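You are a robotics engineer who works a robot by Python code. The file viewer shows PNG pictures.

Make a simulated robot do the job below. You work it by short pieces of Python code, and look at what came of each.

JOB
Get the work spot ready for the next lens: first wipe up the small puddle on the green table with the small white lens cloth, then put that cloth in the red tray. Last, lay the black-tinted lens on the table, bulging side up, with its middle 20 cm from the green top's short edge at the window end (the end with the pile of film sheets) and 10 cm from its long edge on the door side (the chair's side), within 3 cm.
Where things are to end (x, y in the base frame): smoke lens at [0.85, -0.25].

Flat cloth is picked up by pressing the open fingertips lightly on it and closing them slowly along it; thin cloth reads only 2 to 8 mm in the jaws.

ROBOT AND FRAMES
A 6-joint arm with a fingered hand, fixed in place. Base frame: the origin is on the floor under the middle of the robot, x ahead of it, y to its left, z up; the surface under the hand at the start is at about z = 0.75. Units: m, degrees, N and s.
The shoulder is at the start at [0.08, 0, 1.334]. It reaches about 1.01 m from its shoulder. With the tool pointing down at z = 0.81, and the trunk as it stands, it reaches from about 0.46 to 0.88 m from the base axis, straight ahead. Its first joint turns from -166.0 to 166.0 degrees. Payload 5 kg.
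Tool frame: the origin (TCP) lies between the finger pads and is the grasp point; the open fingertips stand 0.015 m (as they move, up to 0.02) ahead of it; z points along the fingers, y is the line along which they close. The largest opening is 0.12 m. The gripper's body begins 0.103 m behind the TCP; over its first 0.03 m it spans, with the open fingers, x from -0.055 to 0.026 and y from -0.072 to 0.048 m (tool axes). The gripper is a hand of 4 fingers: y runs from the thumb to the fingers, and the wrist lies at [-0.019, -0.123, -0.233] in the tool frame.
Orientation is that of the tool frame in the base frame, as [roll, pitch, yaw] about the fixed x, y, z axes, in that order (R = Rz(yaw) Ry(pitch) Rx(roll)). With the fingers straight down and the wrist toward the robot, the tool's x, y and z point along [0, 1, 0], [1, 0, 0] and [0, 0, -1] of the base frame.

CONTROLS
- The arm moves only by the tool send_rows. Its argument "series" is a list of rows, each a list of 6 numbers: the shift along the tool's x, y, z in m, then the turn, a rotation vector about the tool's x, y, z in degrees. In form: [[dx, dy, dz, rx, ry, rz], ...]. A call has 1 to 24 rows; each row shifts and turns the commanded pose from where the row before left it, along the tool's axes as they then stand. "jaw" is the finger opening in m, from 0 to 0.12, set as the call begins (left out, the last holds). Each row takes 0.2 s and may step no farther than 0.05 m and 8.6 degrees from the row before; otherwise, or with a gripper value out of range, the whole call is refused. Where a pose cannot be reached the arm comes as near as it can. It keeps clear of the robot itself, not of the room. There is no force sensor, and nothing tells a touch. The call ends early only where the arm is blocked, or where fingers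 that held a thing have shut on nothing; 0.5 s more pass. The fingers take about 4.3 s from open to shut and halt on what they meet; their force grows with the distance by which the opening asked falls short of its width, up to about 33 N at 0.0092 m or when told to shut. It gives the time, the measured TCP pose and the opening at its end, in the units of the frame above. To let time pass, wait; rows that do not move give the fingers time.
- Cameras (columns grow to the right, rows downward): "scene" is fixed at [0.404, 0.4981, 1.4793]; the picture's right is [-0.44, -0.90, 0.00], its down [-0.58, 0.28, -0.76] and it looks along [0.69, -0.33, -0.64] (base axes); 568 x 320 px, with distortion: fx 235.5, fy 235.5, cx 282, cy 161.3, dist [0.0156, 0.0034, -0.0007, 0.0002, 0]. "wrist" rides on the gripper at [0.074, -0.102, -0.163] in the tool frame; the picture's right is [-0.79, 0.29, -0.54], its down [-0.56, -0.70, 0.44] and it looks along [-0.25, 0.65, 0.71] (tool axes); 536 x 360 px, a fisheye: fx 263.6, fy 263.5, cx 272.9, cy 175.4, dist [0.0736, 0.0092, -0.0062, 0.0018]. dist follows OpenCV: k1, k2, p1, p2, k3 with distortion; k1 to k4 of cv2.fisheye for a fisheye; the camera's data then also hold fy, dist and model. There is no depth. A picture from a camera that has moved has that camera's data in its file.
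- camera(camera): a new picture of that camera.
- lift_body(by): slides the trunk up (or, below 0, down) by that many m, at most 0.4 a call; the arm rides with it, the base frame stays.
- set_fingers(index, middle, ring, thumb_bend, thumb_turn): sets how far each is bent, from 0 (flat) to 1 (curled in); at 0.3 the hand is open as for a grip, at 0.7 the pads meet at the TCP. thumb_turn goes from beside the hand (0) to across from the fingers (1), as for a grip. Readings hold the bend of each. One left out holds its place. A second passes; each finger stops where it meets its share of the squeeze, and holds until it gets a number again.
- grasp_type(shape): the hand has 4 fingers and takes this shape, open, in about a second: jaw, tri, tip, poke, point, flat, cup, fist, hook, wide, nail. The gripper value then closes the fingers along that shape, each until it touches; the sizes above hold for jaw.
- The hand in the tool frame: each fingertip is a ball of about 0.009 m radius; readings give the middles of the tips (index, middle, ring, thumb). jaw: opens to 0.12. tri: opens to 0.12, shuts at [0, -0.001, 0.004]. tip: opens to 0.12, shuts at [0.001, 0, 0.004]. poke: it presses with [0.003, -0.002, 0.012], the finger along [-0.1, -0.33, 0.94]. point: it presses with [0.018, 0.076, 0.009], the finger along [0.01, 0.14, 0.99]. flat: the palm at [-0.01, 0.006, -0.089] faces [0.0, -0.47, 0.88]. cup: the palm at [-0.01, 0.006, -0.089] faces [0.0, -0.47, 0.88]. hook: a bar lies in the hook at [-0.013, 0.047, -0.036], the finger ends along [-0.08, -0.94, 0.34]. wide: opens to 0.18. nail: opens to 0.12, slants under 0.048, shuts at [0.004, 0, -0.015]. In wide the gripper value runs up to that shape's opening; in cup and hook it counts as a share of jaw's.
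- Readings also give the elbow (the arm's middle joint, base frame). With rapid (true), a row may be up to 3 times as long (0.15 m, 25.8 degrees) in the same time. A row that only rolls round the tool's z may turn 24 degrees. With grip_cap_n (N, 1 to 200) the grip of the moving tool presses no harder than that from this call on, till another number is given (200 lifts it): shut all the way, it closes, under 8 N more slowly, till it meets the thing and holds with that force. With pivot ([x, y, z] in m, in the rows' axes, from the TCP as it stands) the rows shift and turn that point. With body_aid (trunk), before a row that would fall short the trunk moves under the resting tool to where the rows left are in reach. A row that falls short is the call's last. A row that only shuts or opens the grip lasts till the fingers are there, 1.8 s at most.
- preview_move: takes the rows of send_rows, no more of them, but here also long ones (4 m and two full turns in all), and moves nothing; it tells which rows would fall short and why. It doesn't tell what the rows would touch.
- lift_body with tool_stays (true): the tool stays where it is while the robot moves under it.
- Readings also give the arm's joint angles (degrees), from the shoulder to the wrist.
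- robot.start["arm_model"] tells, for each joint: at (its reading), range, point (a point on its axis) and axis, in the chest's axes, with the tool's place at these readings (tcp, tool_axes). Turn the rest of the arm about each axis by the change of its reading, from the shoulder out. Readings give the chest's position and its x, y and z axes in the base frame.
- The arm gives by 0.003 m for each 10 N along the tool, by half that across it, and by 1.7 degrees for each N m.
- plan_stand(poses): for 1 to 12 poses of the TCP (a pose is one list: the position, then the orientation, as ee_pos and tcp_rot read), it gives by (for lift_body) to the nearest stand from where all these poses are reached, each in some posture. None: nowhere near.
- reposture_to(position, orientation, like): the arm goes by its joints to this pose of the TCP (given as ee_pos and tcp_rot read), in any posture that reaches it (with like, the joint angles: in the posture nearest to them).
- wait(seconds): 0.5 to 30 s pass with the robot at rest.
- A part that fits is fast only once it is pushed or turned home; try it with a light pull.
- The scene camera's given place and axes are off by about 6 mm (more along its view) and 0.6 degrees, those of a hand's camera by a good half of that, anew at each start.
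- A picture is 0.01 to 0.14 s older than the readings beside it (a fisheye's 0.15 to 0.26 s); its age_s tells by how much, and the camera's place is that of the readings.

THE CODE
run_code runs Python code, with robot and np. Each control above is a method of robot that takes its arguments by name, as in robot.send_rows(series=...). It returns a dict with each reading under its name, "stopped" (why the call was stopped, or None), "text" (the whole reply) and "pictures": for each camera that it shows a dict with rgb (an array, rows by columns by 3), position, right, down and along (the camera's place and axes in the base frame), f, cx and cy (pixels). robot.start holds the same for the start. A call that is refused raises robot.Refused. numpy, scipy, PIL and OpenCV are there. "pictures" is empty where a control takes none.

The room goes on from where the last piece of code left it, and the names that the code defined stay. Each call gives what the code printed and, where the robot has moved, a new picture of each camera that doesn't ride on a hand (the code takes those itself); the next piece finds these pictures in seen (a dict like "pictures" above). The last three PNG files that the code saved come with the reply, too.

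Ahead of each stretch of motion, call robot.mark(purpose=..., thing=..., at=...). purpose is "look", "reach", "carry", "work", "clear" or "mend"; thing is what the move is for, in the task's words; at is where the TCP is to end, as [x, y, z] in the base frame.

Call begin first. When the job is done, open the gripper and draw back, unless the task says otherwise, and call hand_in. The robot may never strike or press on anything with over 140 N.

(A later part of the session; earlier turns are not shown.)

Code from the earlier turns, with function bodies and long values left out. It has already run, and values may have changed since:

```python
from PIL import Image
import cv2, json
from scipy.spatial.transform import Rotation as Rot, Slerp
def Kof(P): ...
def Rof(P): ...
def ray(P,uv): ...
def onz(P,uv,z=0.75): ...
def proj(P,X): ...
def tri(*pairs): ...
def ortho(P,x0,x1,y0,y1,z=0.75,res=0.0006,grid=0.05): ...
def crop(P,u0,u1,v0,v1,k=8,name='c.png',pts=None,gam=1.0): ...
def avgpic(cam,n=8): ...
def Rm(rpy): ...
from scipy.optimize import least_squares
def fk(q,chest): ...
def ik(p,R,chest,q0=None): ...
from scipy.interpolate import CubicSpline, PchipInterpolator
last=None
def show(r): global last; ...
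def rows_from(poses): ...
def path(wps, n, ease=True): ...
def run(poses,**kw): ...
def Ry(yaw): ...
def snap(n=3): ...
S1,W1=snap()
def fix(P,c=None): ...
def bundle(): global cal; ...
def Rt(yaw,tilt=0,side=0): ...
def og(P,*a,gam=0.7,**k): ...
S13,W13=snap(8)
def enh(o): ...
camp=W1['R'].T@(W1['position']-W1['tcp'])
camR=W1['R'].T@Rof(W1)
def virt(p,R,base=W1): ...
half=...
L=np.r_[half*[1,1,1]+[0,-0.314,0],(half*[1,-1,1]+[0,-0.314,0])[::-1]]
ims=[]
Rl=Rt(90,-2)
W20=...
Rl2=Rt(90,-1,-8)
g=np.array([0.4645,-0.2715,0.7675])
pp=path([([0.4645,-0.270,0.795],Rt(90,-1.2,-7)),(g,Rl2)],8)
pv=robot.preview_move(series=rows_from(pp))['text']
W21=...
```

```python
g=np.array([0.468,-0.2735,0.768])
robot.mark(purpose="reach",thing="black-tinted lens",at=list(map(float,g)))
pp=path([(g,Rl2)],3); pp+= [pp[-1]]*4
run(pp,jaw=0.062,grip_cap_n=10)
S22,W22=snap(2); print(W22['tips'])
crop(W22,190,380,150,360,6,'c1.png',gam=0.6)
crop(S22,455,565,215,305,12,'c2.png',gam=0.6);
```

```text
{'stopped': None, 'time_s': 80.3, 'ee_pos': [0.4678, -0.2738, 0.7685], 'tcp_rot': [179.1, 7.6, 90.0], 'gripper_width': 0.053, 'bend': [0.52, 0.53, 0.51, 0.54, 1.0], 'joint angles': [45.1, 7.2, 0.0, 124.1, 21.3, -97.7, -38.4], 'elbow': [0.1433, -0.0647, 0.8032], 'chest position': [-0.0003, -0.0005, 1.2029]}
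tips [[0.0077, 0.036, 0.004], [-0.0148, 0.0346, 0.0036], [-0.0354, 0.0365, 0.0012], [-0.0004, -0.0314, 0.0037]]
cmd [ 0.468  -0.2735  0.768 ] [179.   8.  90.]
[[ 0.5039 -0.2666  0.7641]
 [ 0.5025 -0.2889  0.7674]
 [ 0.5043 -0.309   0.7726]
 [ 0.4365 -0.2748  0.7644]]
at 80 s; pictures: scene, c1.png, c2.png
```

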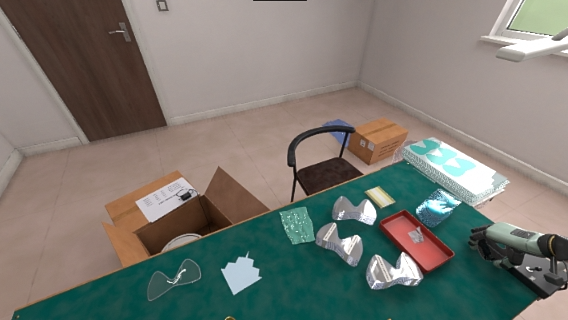

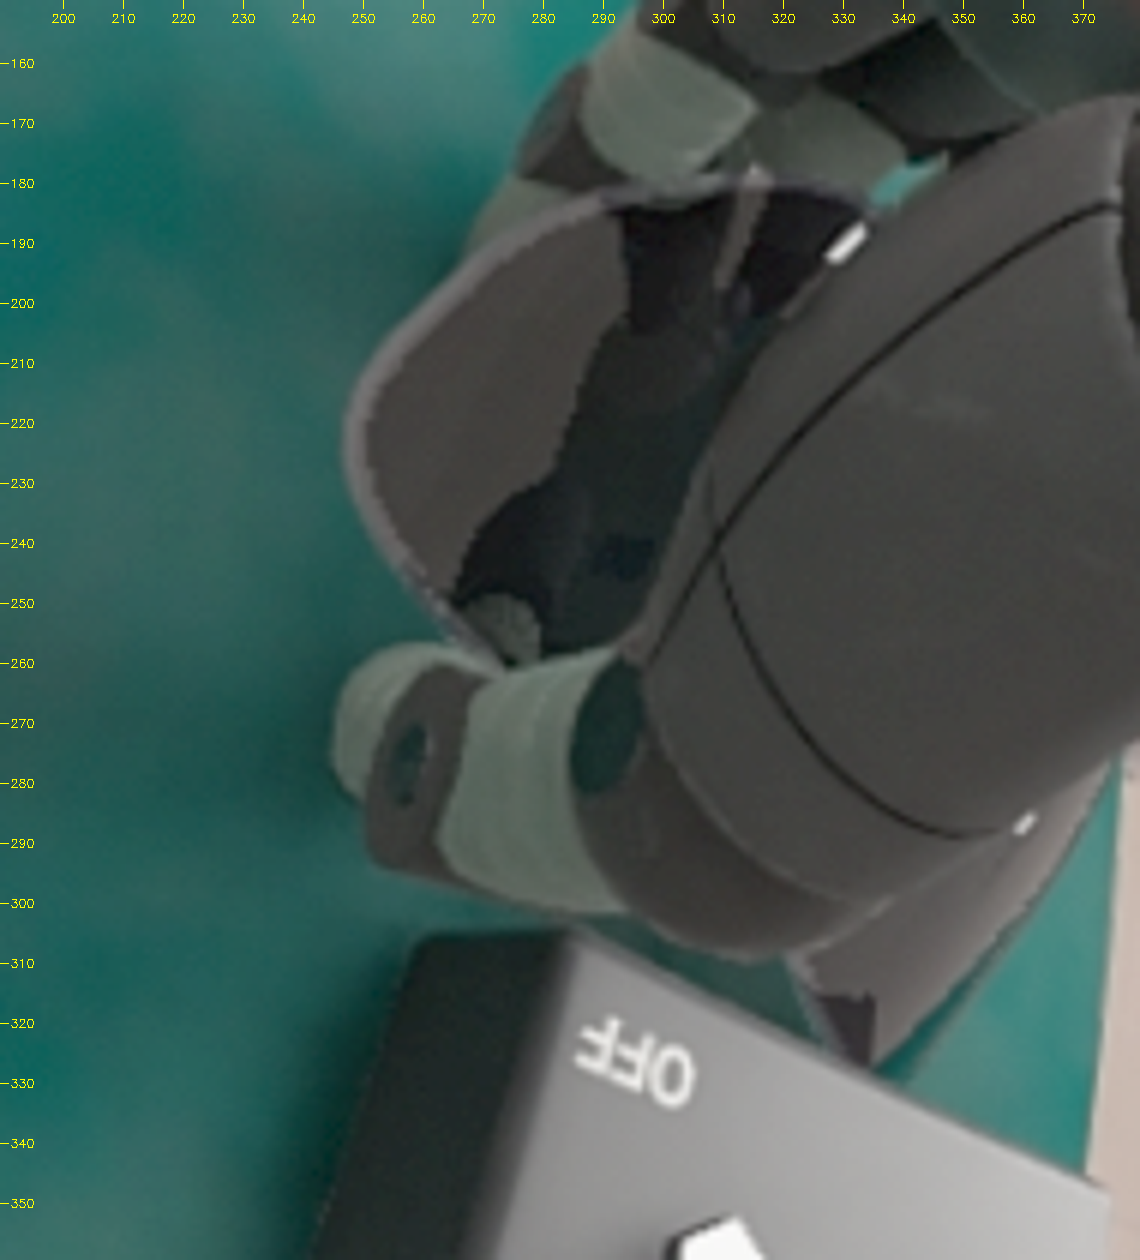

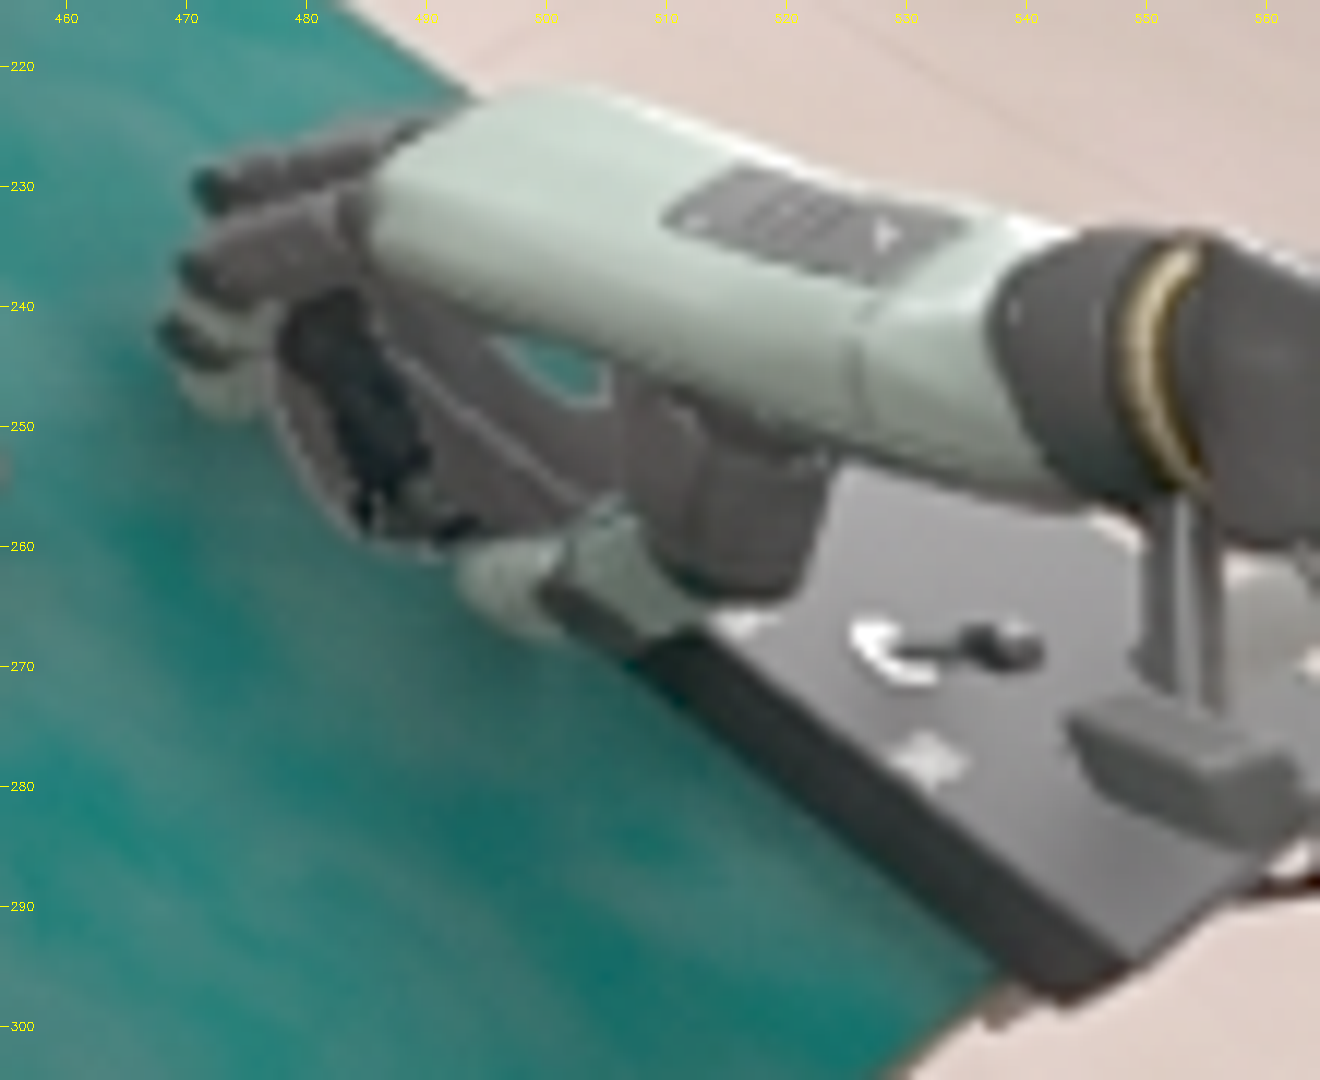

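```python
S23a,W23a=snap(1)
print(np.abs(W23a['rgb'][170:330,240:380].astype(float)-W22['rgb'][170:330,240:380]).mean())
robot.mark(purpose="carry",thing="black-tinted lens",at=[0.474,-0.2735,0.783])
run(path([([0.474,-0.2735,0.783],Rl2)],5))
S23,W23=snap(2); print(W23['tips'])
a=crop(W23a,220,390,150,360,4,'c1.png',gam=0.6);b=crop(W23,220,390,150,360,4,'c1.png',gam=0.6)
Image.fromarray(np.hstack([a,b])).save('c1.png')
crop(S23,455,565,215,305,12,'c2.png',gam=0.6);
```

```text
2.163154761904762
{'stopped': None, 'time_s': 81.6, 'ee_pos': [0.474, -0.2749, 0.7827], 'tcp_rot': [179.1, 7.6, 90.0], 'gripper_width': 0.0615, 'bend': [0.49, 0.5, 0.5, 0.5, 1.0], 'joint angles': [44.5, 9.2, 0.0, 124.3, 21.1, -99.7, -37.2], 'elbow': [0.1504, -0.0726, 0.8109], 'chest position': [-0.0001, -0.0005, 1.2029]}
tips [[0.0074, 0.0405, 0.0049], [-0.0156, 0.0399, 0.0037], [-0.0362, 0.0403, 0.0008], [0.0, -0.0403, 0.0034]]
cmd [ 0.474  -0.2735  0.783 ] [179.   8.  90.]
[[ 0.5146 -0.2681  0.7775]
 [ 0.514  -0.2908  0.7817]
 [ 0.5143 -0.3108  0.7873]
 [ 0.4338 -0.2754  0.7787]]
at 82 s; pictures: scene, c1.png, c2.png
```

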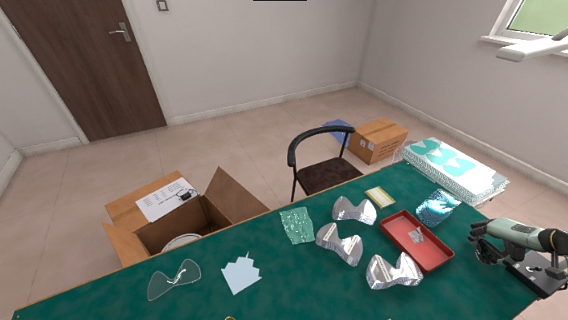

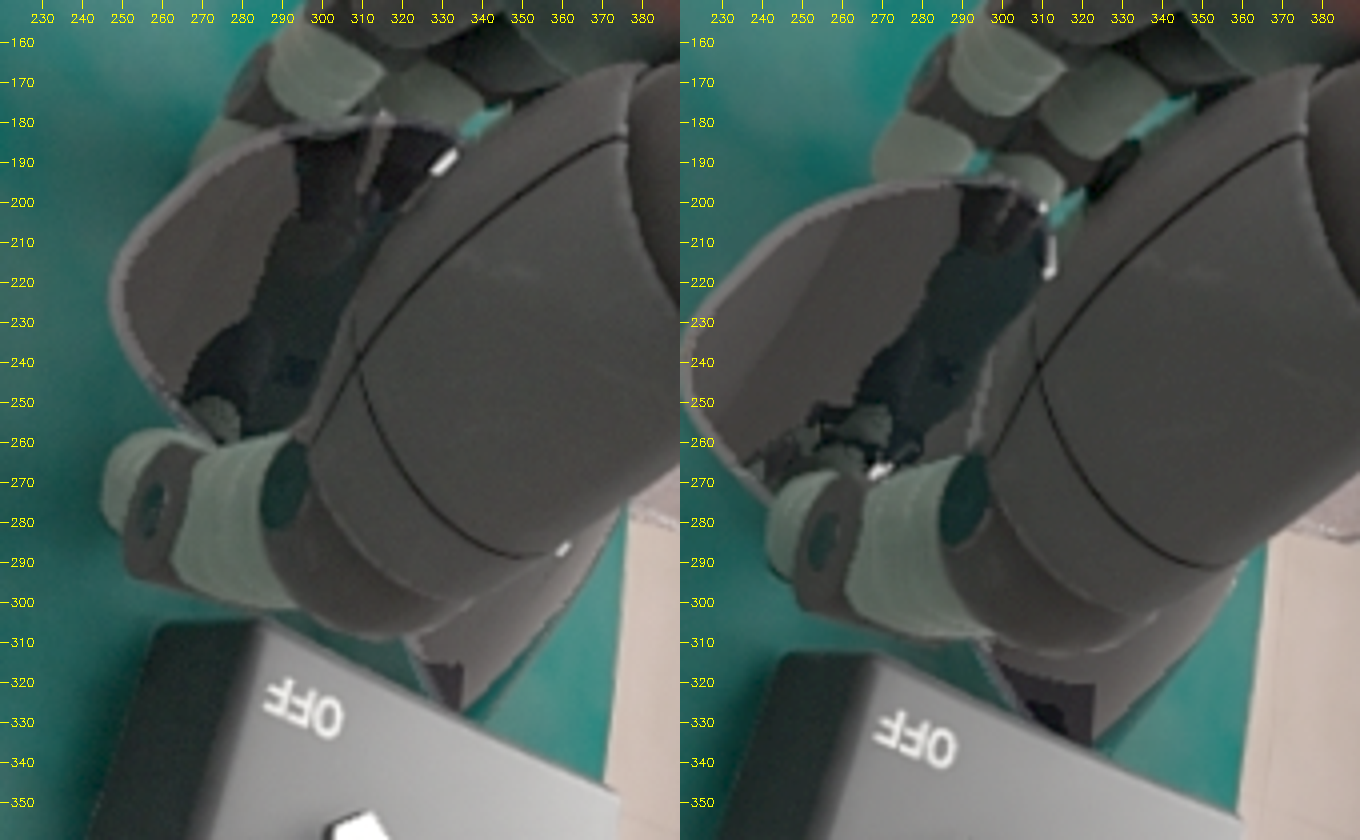

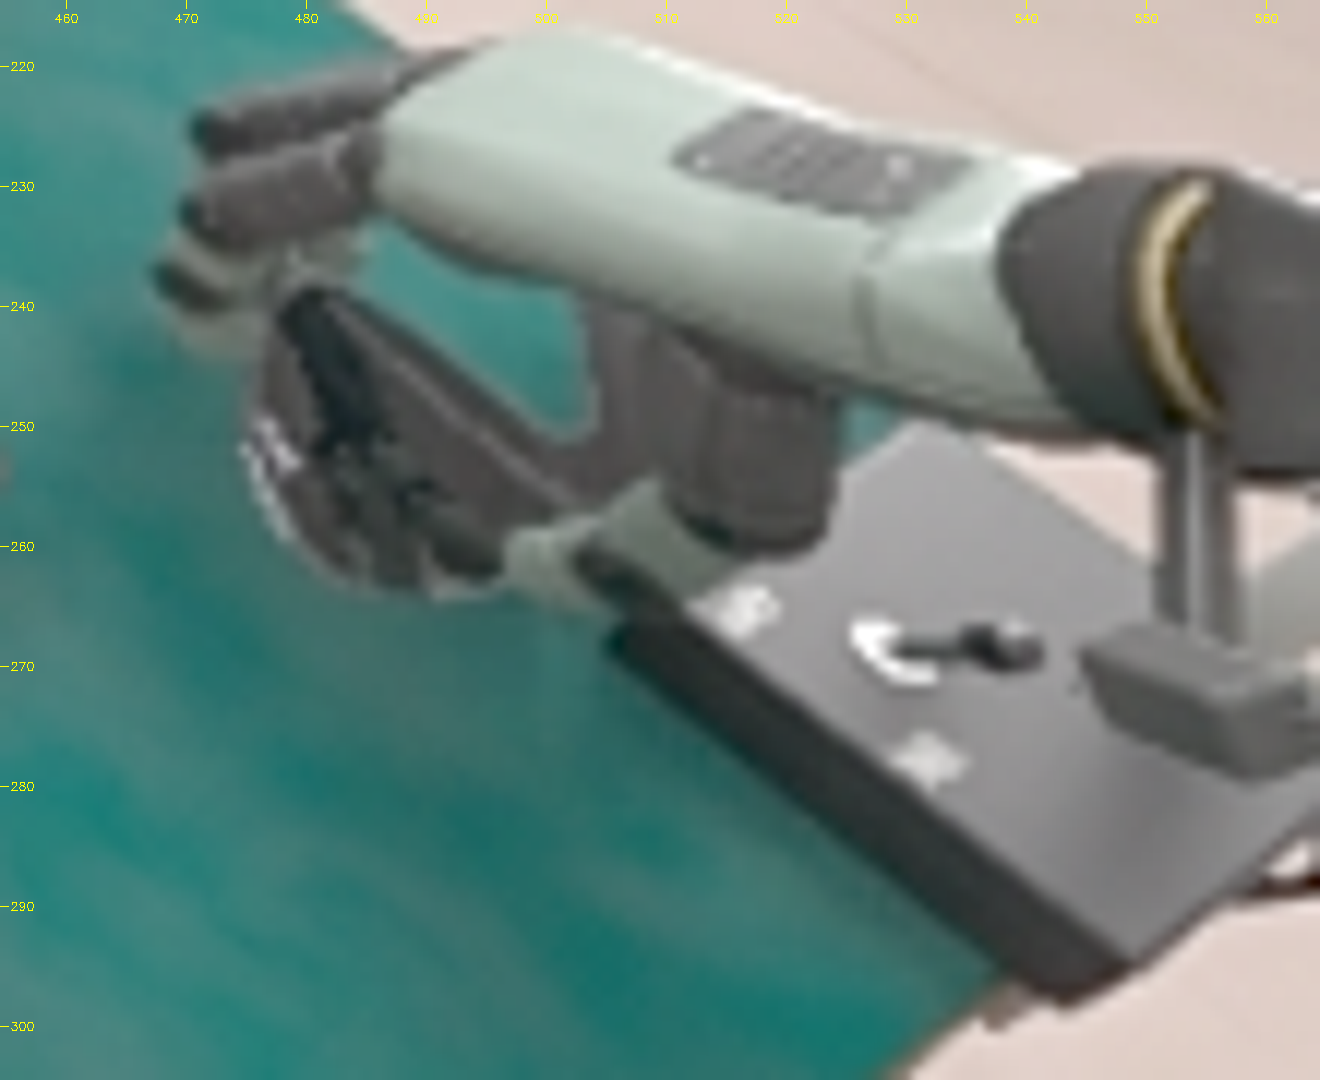

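```python
from scipy.spatial import cKDTree
from scipy.ndimage import map_coordinates
def edge(P,poly,rad=3.0,step=2.0):
    # refine a hand-drawn polyline to the green / not-green boundary
    g=P['rgb'].astype(float); G=(g[...,1]-g[...,0])/(g[...,1]+g[...,0]+8)
    poly=np.array(poly,float); d=np.r_[0,np.cumsum(np.linalg.norm(np.diff(poly,axis=0),axis=1))]; cs=CubicSpline(d,poly); out=[]
    for s in np.arange(0,d[-1],step):
        p=cs(s); t=cs(s,1); n=np.array([t[1],-t[0]])/np.linalg.norm(t); k=np.linspace(-rad,rad,25); q=p+k[:,None]*n
        v=map_coordinates(G,[q[:,1],q[:,0]],order=1); m=(v[:3].mean()+v[-3:].mean())/2
        if abs(v[:3].mean()-v[-3:].mean())<0.08: continue
        out.append(q[np.argmin(np.abs(v-m)+0.002*np.abs(k))])
    return np.array(out)
e20=edge(W20,[(236,296),(222,291.5),(210,284),(203,276),(201.5,266),(205,253),(214,239),(226,229),(240,221.5),(252,218.3),(261,222),(268,234),(273,251),(278,271)])
e21=edge(W21,[(268,280),(255,274),(241,267),(229,258),(224.5,246),(227,231),(236,213),(250,200.5),(266,191.5),(281,187.5),(290,190)])
e21b=edge(W21,[(298,198),(303,210),(307,220)])
eS=np.r_[edge(S13,[(498,251),(491,248.2),(483,245.3),(476,243.8),(473,246.5),(473.5,254),(478,261.5),(484,267),(492,270),(499,267),(504.5,262.5),(507,258)],2,1),
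         edge(S13,[(499.5,249),(496,244.5),(492,239.5),(489.8,235.5)],2,1),edge(S13,[(509,257.3),(513,256.6),(516.5,255)],1.5,1)]
# table height from the table's texture in the two wrist views
def ncc(z,dx=0,dy=0):
    a=ortho(fix(W20),0.38,0.49,-0.225,-0.10,z=z,res=0.001,grid=0).astype(float)[...,0]; b=ortho(fix(W21),0.38+dx,0.49+dx,-0.225+dy,-0.10+dy,z=z,res=0.001,grid=0).astype(float)[...,0]
    a=a[:108,:122];b=b[:108,:122]
    a=cv2.GaussianBlur(a,(0,0),1.5)-cv2.GaussianBlur(a,(0,0),10); b=cv2.GaussianBlur(b,(0,0),1.5)-cv2.GaussianBlur(b,(0,0),10)
    return (a*b).sum()/np.sqrt((a*a).sum()*(b*b).sum())
print([(round(z,3),round(ncc(z),3)) for z in np.arange(0.74,0.762,0.002)])
# lens model: symmetric outline (polar spline about the lobe's centre is awkward, so control points) and a paraboloid
ctrl0=np.array([[0,-0.027],[0.02,-0.031],[0.045,-0.033],[0.066,-0.029],[0.074,-0.012],[0.071,0.015],[0.057,0.037],[0.041,0.047],[0.026,0.035],[0.011,0.008],[0,-0.004]])
def lens_pts(ctrl,a,b,c,n=240):
    full=np.r_[ctrl,(ctrl*[-1,1])[-2::-1]]; d=np.r_[0,np.cumsum(np.linalg.norm(np.diff(full,axis=0),axis=1))]
    uv=CubicSpline(d,full,bc_type='periodic')(np.linspace(0,d[-1],n))
    return np.c_[uv[:,1],uv[:,0],-a*uv[:,0]**2-b*uv[:,1]**2+c*uv[:,1]]
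def dist2(P,Xw,e):
    uv=proj(fix(P),Xw); i=cKDTree(uv[:-1]).query(e)[1]; t=uv[(i+1)%(len(uv)-1)]-uv[i-1 if False else (i-1)%(len(uv)-1)]; t/=np.linalg.norm(t,axis=1,keepdims=True)+1e-9
    r=e-uv[i]; return r[:,0]*t[:,1]-r[:,1]*t[:,0]
def unpack(x):
    ctrl=ctrl0+x[9:].reshape(-1,2); ctrl[0,0]=ctrl[-1,0]=0
    return lens_pts(ctrl,*x[4:7]),x[:3],x[3],x[7:9]
def f(x):
    Lp,t,yaw,so=unpack(x); Xw=Lp@Rot.from_euler('z',yaw).as_matrix().T+t
    return np.r_[dist2(W20,Xw,e20),dist2(W21,Xw,np.r_[e21,e21b]),1.5*dist2(S13,Xw+[so[0],so[1],0],eS),x[9:]/0.004,so/0.004,(Xw[:,2].min()-0.7505)/0.0005,(x[5]-2)/3,x[6]/0.1]
o=least_squares(f,np.r_[0.461,-0.317,0.773,0,4.4,1,0,0,0,np.zeros(22)],loss='soft_l1',x_scale=np.r_[[.001]*3,.01,.3,.3,.02,[.001]*24])
print(o.x[:9],np.sqrt(np.mean(o.fun**2)))
LP,Lt,Lyaw,so=unpack(o.x); Xw=LP@Rot.from_euler('z',Lyaw).as_matrix().T+Lt
print(Xw[:121:5])
a=crop(W20,190,350,180,345,5,'c1.png',pts=proj(fix(W20),Xw),gam=0.6); b=crop(W21,200,360,175,340,5,'c1.png',pts=proj(fix(W21),Xw),gam=0.6)
Image.fromarray(np.hstack([a,b])).save('c1.png')
crop(S13,460,530,225,280,14,'c2.png',pts=proj(fix(S13),Xw+[so[0],so[1],0]),gam=0.6)
crop(W23,200,380,160,360,6,'c3.png',gam=0.6);
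```

```text
[(np.float64(0.74), np.float64(0.952)), (np.float64(0.742), np.float64(0.961)), (np.float64(0.744), np.float64(0.97)), (np.float64(0.746), np.float64(0.976)), (np.float64(0.748), np.float64(0.98)), (np.float64(0.75), np.float64(0.981)), (np.float64(0.752), np.float64(0.98)), (np.float64(0.754), np.float64(0.977)), (np.float64(0.756), np.float64(0.971)), (np.float64(0.758), np.float64(0.962)), (np.float64(0.76), np.float64(0.952)), (np.float64(0.762), np.float64(0.937))]
[ 0.4585 -0.3149  0.7762 -0.0255  5.1702  0.3419 -0.0297 -0.0012  0.0065] 0.3886628331906923
[[ 0.4306 -0.3142  0.7768]
 [ 0.4298 -0.305   0.7764]
 [ 0.4279 -0.296   0.7751]
 [ 0.4264 -0.287   0.7731]
 [ 0.4257 -0.278   0.7701]
 [ 0.4259 -0.2684  0.7661]
 [ 0.4273 -0.2586  0.761 ]
 [ 0.4311 -0.2504  0.7558]
 [ 0.4383 -0.2457  0.7524]
 [ 0.4478 -0.2441  0.7509]
 [ 0.4575 -0.2439  0.7503]
 [ 0.4667 -0.2446  0.7504]
 [ 0.4754 -0.2466  0.7513]
 [ 0.4836 -0.2499  0.7531]
 [ 0.4915 -0.2548  0.7558]
 [ 0.4995 -0.2611  0.759 ]
 [ 0.5057 -0.2686  0.7625]
 [ 0.5063 -0.2764  0.766 ]
 [ 0.5005 -0.2837  0.7691]
 [ 0.4923 -0.2899  0.7714]
 [ 0.4847 -0.2948  0.773 ]
 [ 0.4772 -0.2991  0.7742]
 [ 0.4689 -0.3037  0.7752]
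 [ 0.4594 -0.3092  0.7761]
 [ 0.4551 -0.3154  0.7763]]
at 82 s; pictures: c1.png, c2.png, c3.png
```

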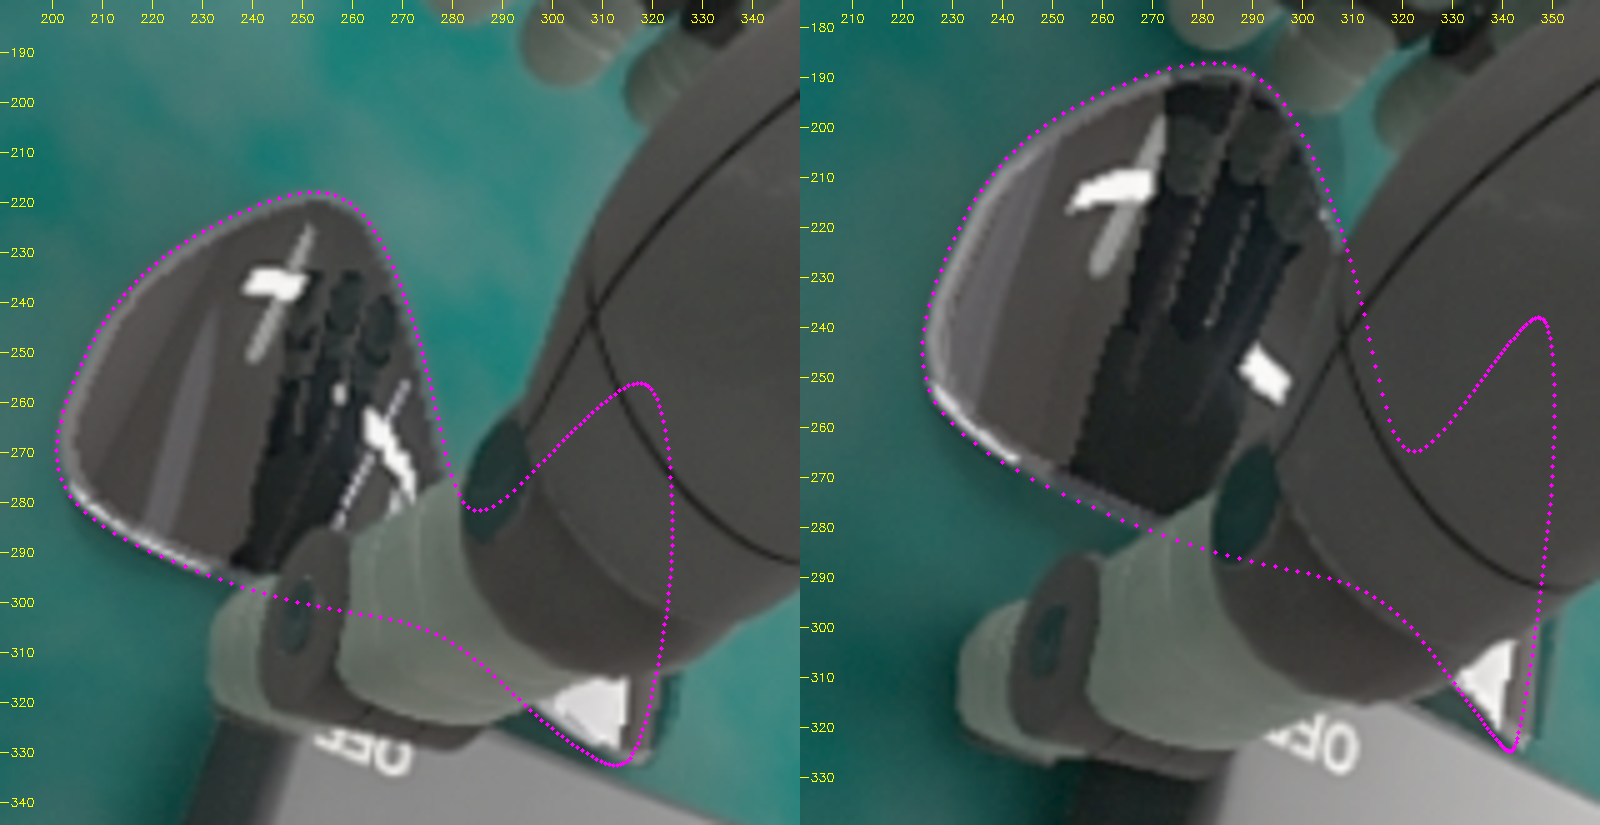

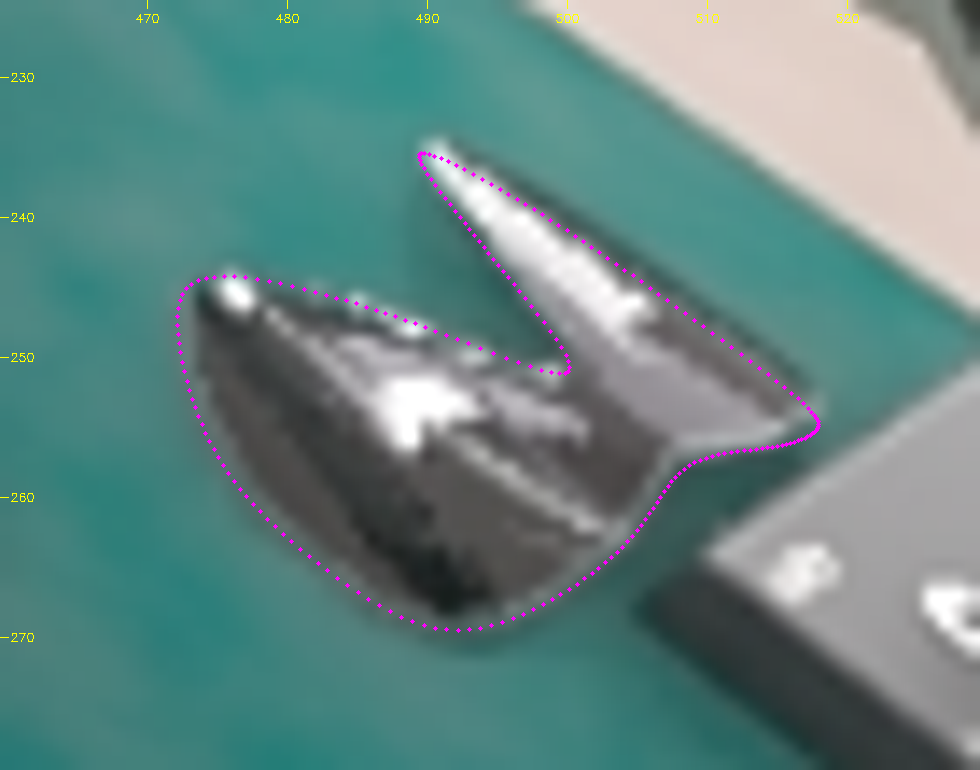

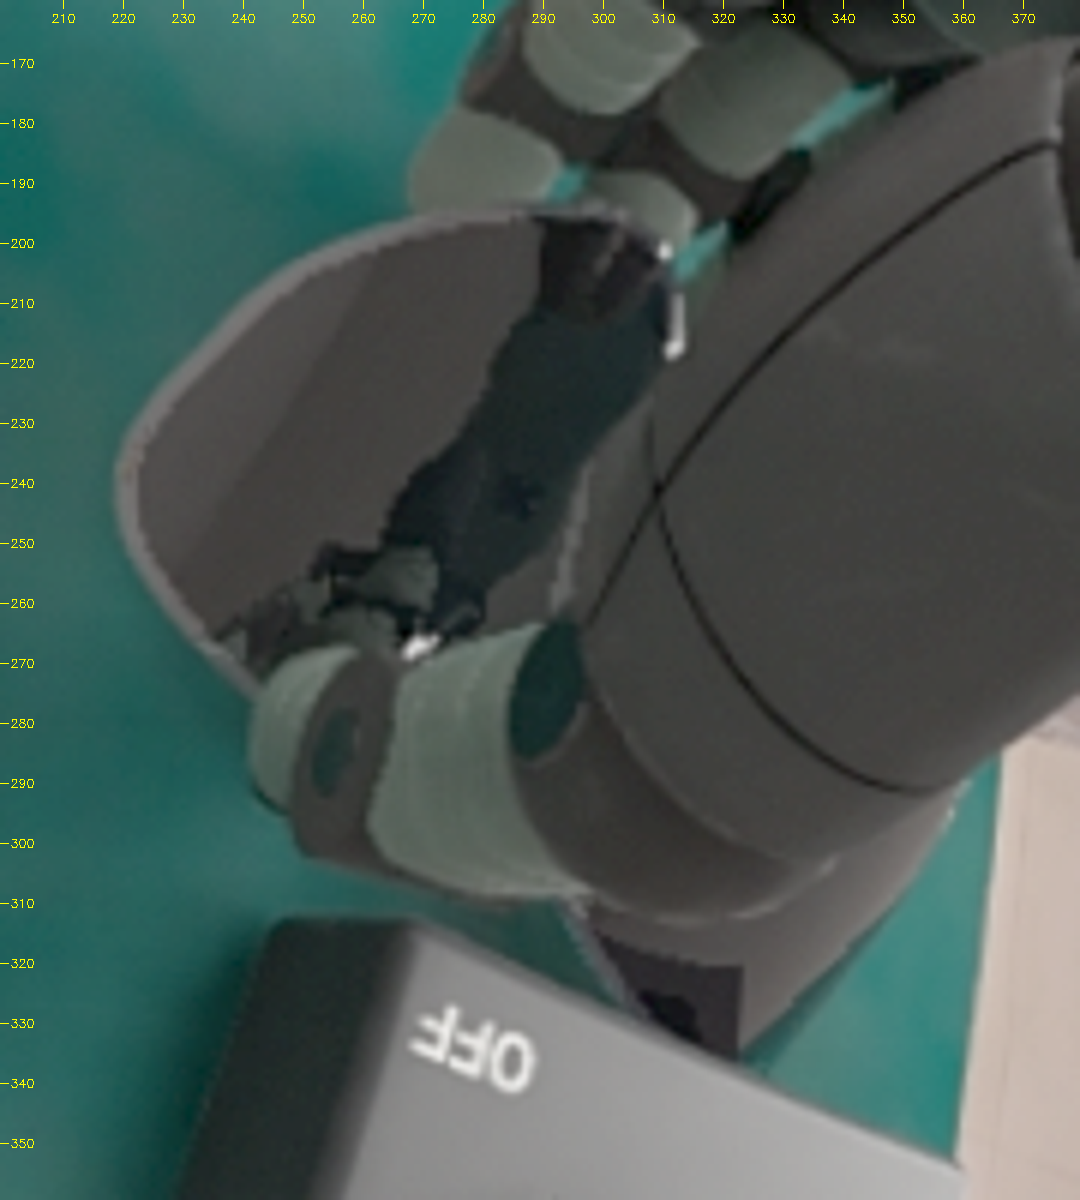

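```python
def fitpose(views,x0,ontable=True):
    def f(x):
        Xw=LP@Rot.from_rotvec(x[3:]).as_matrix().T+x[:3]; r=[]
        for P,e in views: r+=list(dist2(P,Xw+([so[0],so[1],0] if P['model']!='fisheye' else 0),e))
        if ontable: r.append((Xw[:,2].min()-0.7505)/0.001)
        if ontable=='flat': r+=[x[3]/0.003,x[4]/0.01]
        return np.array(r)
    o=least_squares(f,x0,loss='soft_l1',x_scale=[.001]*3+[.02]*3); x=o.x
    print('pose',x[:3],Rot.from_rotvec(x[3:]).as_euler('xyz',degrees=True),'rms',np.sqrt(np.mean(o.fun**2)))
    return x,LP@Rot.from_rotvec(x[3:]).as_matrix().T+x[:3]
S24,W24=snap(3)
e23=np.r_[edge(W24,[(240,274),(230,263),(221,251),(218.5,240),(223,228),(235,213),(250,201),(266,195.3)]),[(285,193.8),(300,194),(309,199),(313.5,210),(306,224),(298.5,238),(296,250),(294,261)],[(294,311),(299,320),(304,327)]]
eS23=np.r_[edge(S24,[(476,246),(475,252),(477.5,259),(483,263.5),(490,264.7),(495,264)],2,1),edge(S24,[(486,239.5),(492,244),(498,249),(501.5,251),(503.3,248),(503,241)],2,1)]
x24,X24=fitpose([(W24,e23),(S24,eS23)],np.r_[0.455,-0.315,0.78,0,-0.3,-0.3])
print(X24[::8])
e22=np.r_[edge(W22,[(264,255),(255,243),(248,231),(247,220),(252,208),(263,196)]),[(275,188),(290,182),(305,179.5),(322,178.5),(333,181)],[(321,311),(325,319),(329,325)]]
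eS22=np.array([(477,246),(478.5,252),(483,258.5),(488,261),(492,261),(497,243.5),(502,248),(504.5,247)])
x22,X22=fitpose([(W22,e22),(S22,eS22)],np.r_[0.455,-0.315,0.785,0.2,-0.3,-0.3])
print(X22[::8])
a=crop(W24,205,375,165,350,4,'c1.png',pts=proj(fix(W24),X24),gam=0.6); b=crop(W22,225,395,165,350,4,'c1.png',pts=proj(fix(W22),X22),gam=0.6)
Image.fromarray(np.hstack([a,b])).save('c1.png')
crop(S24,460,540,220,280,14,'c2.png',pts=proj(fix(S24),X24+[so[0],so[1],0]),gam=0.6);
```

```text
pose [ 0.4566 -0.3154  0.7867] [ -5.182  -23.5971 -13.5159] rms 2.199427533886343
[[ 0.4315 -0.3093  0.776 ]
 [ 0.4338 -0.2951  0.7729]
 [ 0.4363 -0.2813  0.7677]
 [ 0.4416 -0.268   0.7611]
 [ 0.4508 -0.2551  0.7533]
 [ 0.4642 -0.2492  0.7505]
 [ 0.4792 -0.2507  0.7547]
 [ 0.4922 -0.2545  0.7607]
 [ 0.5024 -0.2607  0.7684]
 [ 0.5103 -0.27    0.7782]
 [ 0.5154 -0.2822  0.7887]
 [ 0.5082 -0.2926  0.7938]
 [ 0.4931 -0.2992  0.7932]
 [ 0.4797 -0.3036  0.7912]
 [ 0.465  -0.308   0.7879]
 [ 0.4534 -0.3153  0.7855]
 [ 0.4615 -0.3273  0.7901]
 [ 0.4717 -0.3377  0.7945]
 [ 0.481  -0.3482  0.7977]
 [ 0.4903 -0.3619  0.7996]
 [ 0.489  -0.3747  0.7956]
 [ 0.4774 -0.3836  0.7868]
 [ 0.4654 -0.3884  0.7785]
 [ 0.453  -0.3891  0.7715]
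 [ 0.4395 -0.3862  0.7657]
 [ 0.4259 -0.3798  0.7616]
 [ 0.4187 -0.3665  0.7637]
 [ 0.4184 -0.3497  0.769 ]
 [ 0.4213 -0.3349  0.7729]
 [ 0.4268 -0.3213  0.7756]]
pose [ 0.4599 -0.3222  0.7895] [  7.3919 -20.2484 -17.1761] rms 0.6491107764643179
[[ 0.4346 -0.3145  0.7804]
 [ 0.4367 -0.2999  0.7804]
 [ 0.4388 -0.2853  0.7781]
 [ 0.4439 -0.2707  0.7745]
 [ 0.4528 -0.2564  0.7695]
 [ 0.4661 -0.2497  0.768 ]
 [ 0.4812 -0.2518  0.7718]
 [ 0.4942 -0.2565  0.7769]
 [ 0.5046 -0.2641  0.7832]
 [ 0.5127 -0.2751  0.7907]
 [ 0.5181 -0.2891  0.7984]
 [ 0.5111 -0.3004  0.8012]
 [ 0.4961 -0.3071  0.7993]
 [ 0.4828 -0.3112  0.7964]
 [ 0.4681 -0.315   0.7922]
 [ 0.4567 -0.3219  0.7884]
 [ 0.465  -0.3345  0.7903]
 [ 0.4754 -0.3454  0.7924]
 [ 0.4849 -0.3562  0.7934]
 [ 0.4944 -0.3697  0.7924]
 [ 0.4933 -0.3815  0.7858]
 [ 0.4818 -0.3884  0.7753]
 [ 0.4699 -0.3916  0.7661]
 [ 0.4575 -0.3911  0.7592]
 [ 0.4439 -0.3873  0.7541]
 [ 0.4303 -0.3804  0.7514]
 [ 0.4228 -0.368   0.7563]
 [ 0.4222 -0.3527  0.765 ]
 [ 0.4249 -0.339   0.772 ]
 [ 0.4301 -0.3262  0.7774]]
at 82 s; pictures: c1.png, c2.png
```

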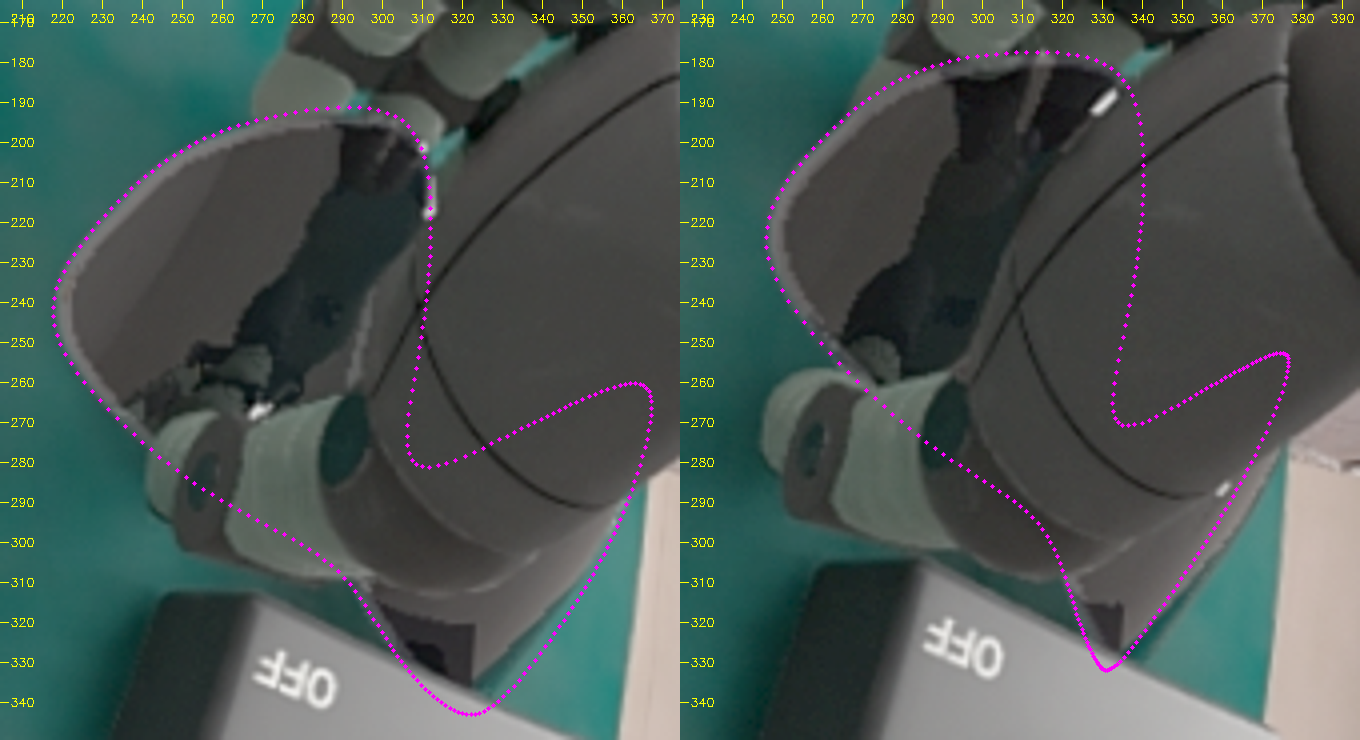

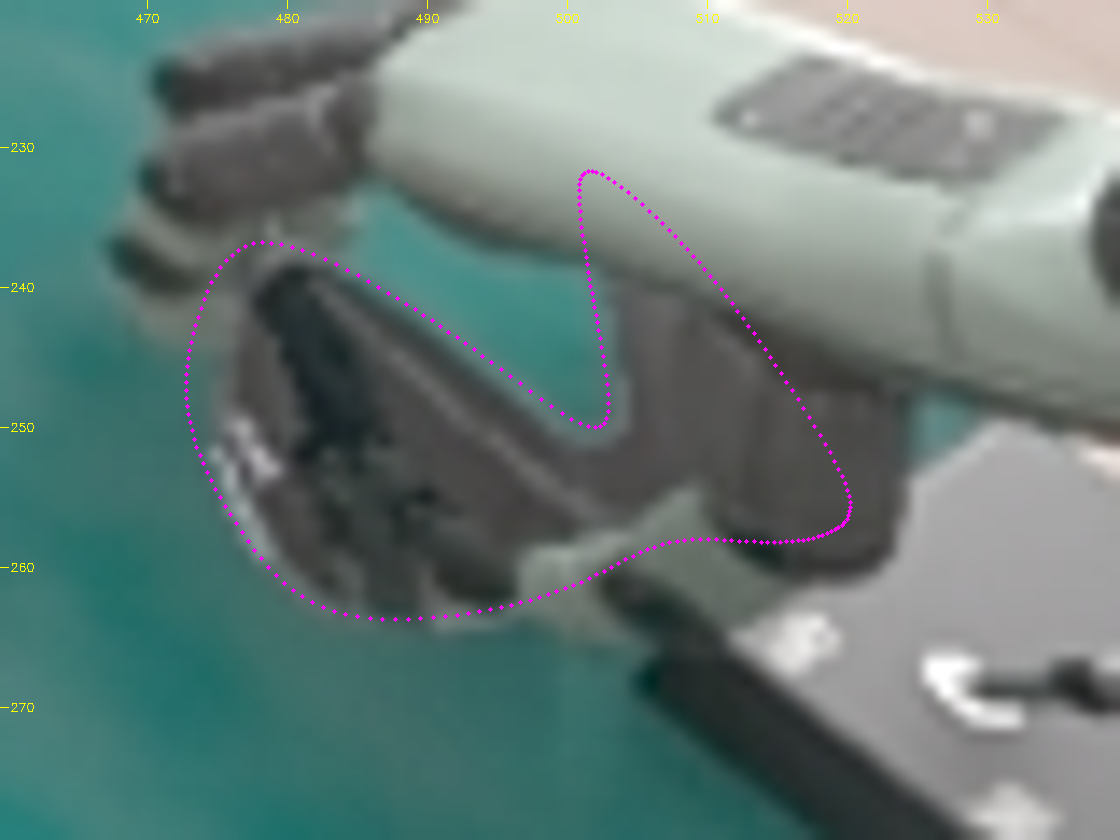

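```python
robot.mark(purpose="mend",thing="black-tinted lens",at=[0.474,-0.2715,0.770])
run(path([([0.473,-0.2725,0.779],Rl2),([0.474,-0.2715,0.770],Rl2)],4),jaw=0.10)
S25,W25=snap(3); print(W25['tips'])
crop(W25,200,380,150,360,6,'c1.png',gam=0.6)
crop(S25,455,565,215,305,12,'c2.png',gam=0.6);
```

```text
{'stopped': None, 'time_s': 82.7, 'ee_pos': [0.4747, -0.2714, 0.7699], 'tcp_rot': [179.1, 7.6, 90.0], 'gripper_width': 0.0995, 'bend': [0.37, 0.37, 0.37, 0.37, 0.98], 'joint angles': [44.0, 7.8, 0.0, 123.5, 20.7, -97.5, -37.6], 'elbow': [0.1487, -0.0668, 0.807], 'chest position': [-0.0002, -0.0005, 1.2029]}
tips [[0.0078, 0.059, 0.0056], [-0.0145, 0.0581, 0.0046], [-0.0357, 0.0591, -0.0002], [0.0003, -0.06, 0.0023]]
cmd [ 0.474  -0.2715  0.77  ] [179.   8.  90.]
[[ 0.5338 -0.2643  0.7642]
 [ 0.5329 -0.2863  0.7682]
 [ 0.5338 -0.3066  0.7757]
 [ 0.4147 -0.2715  0.7666]]
at 83 s; pictures: scene, c1.png, c2.png
```

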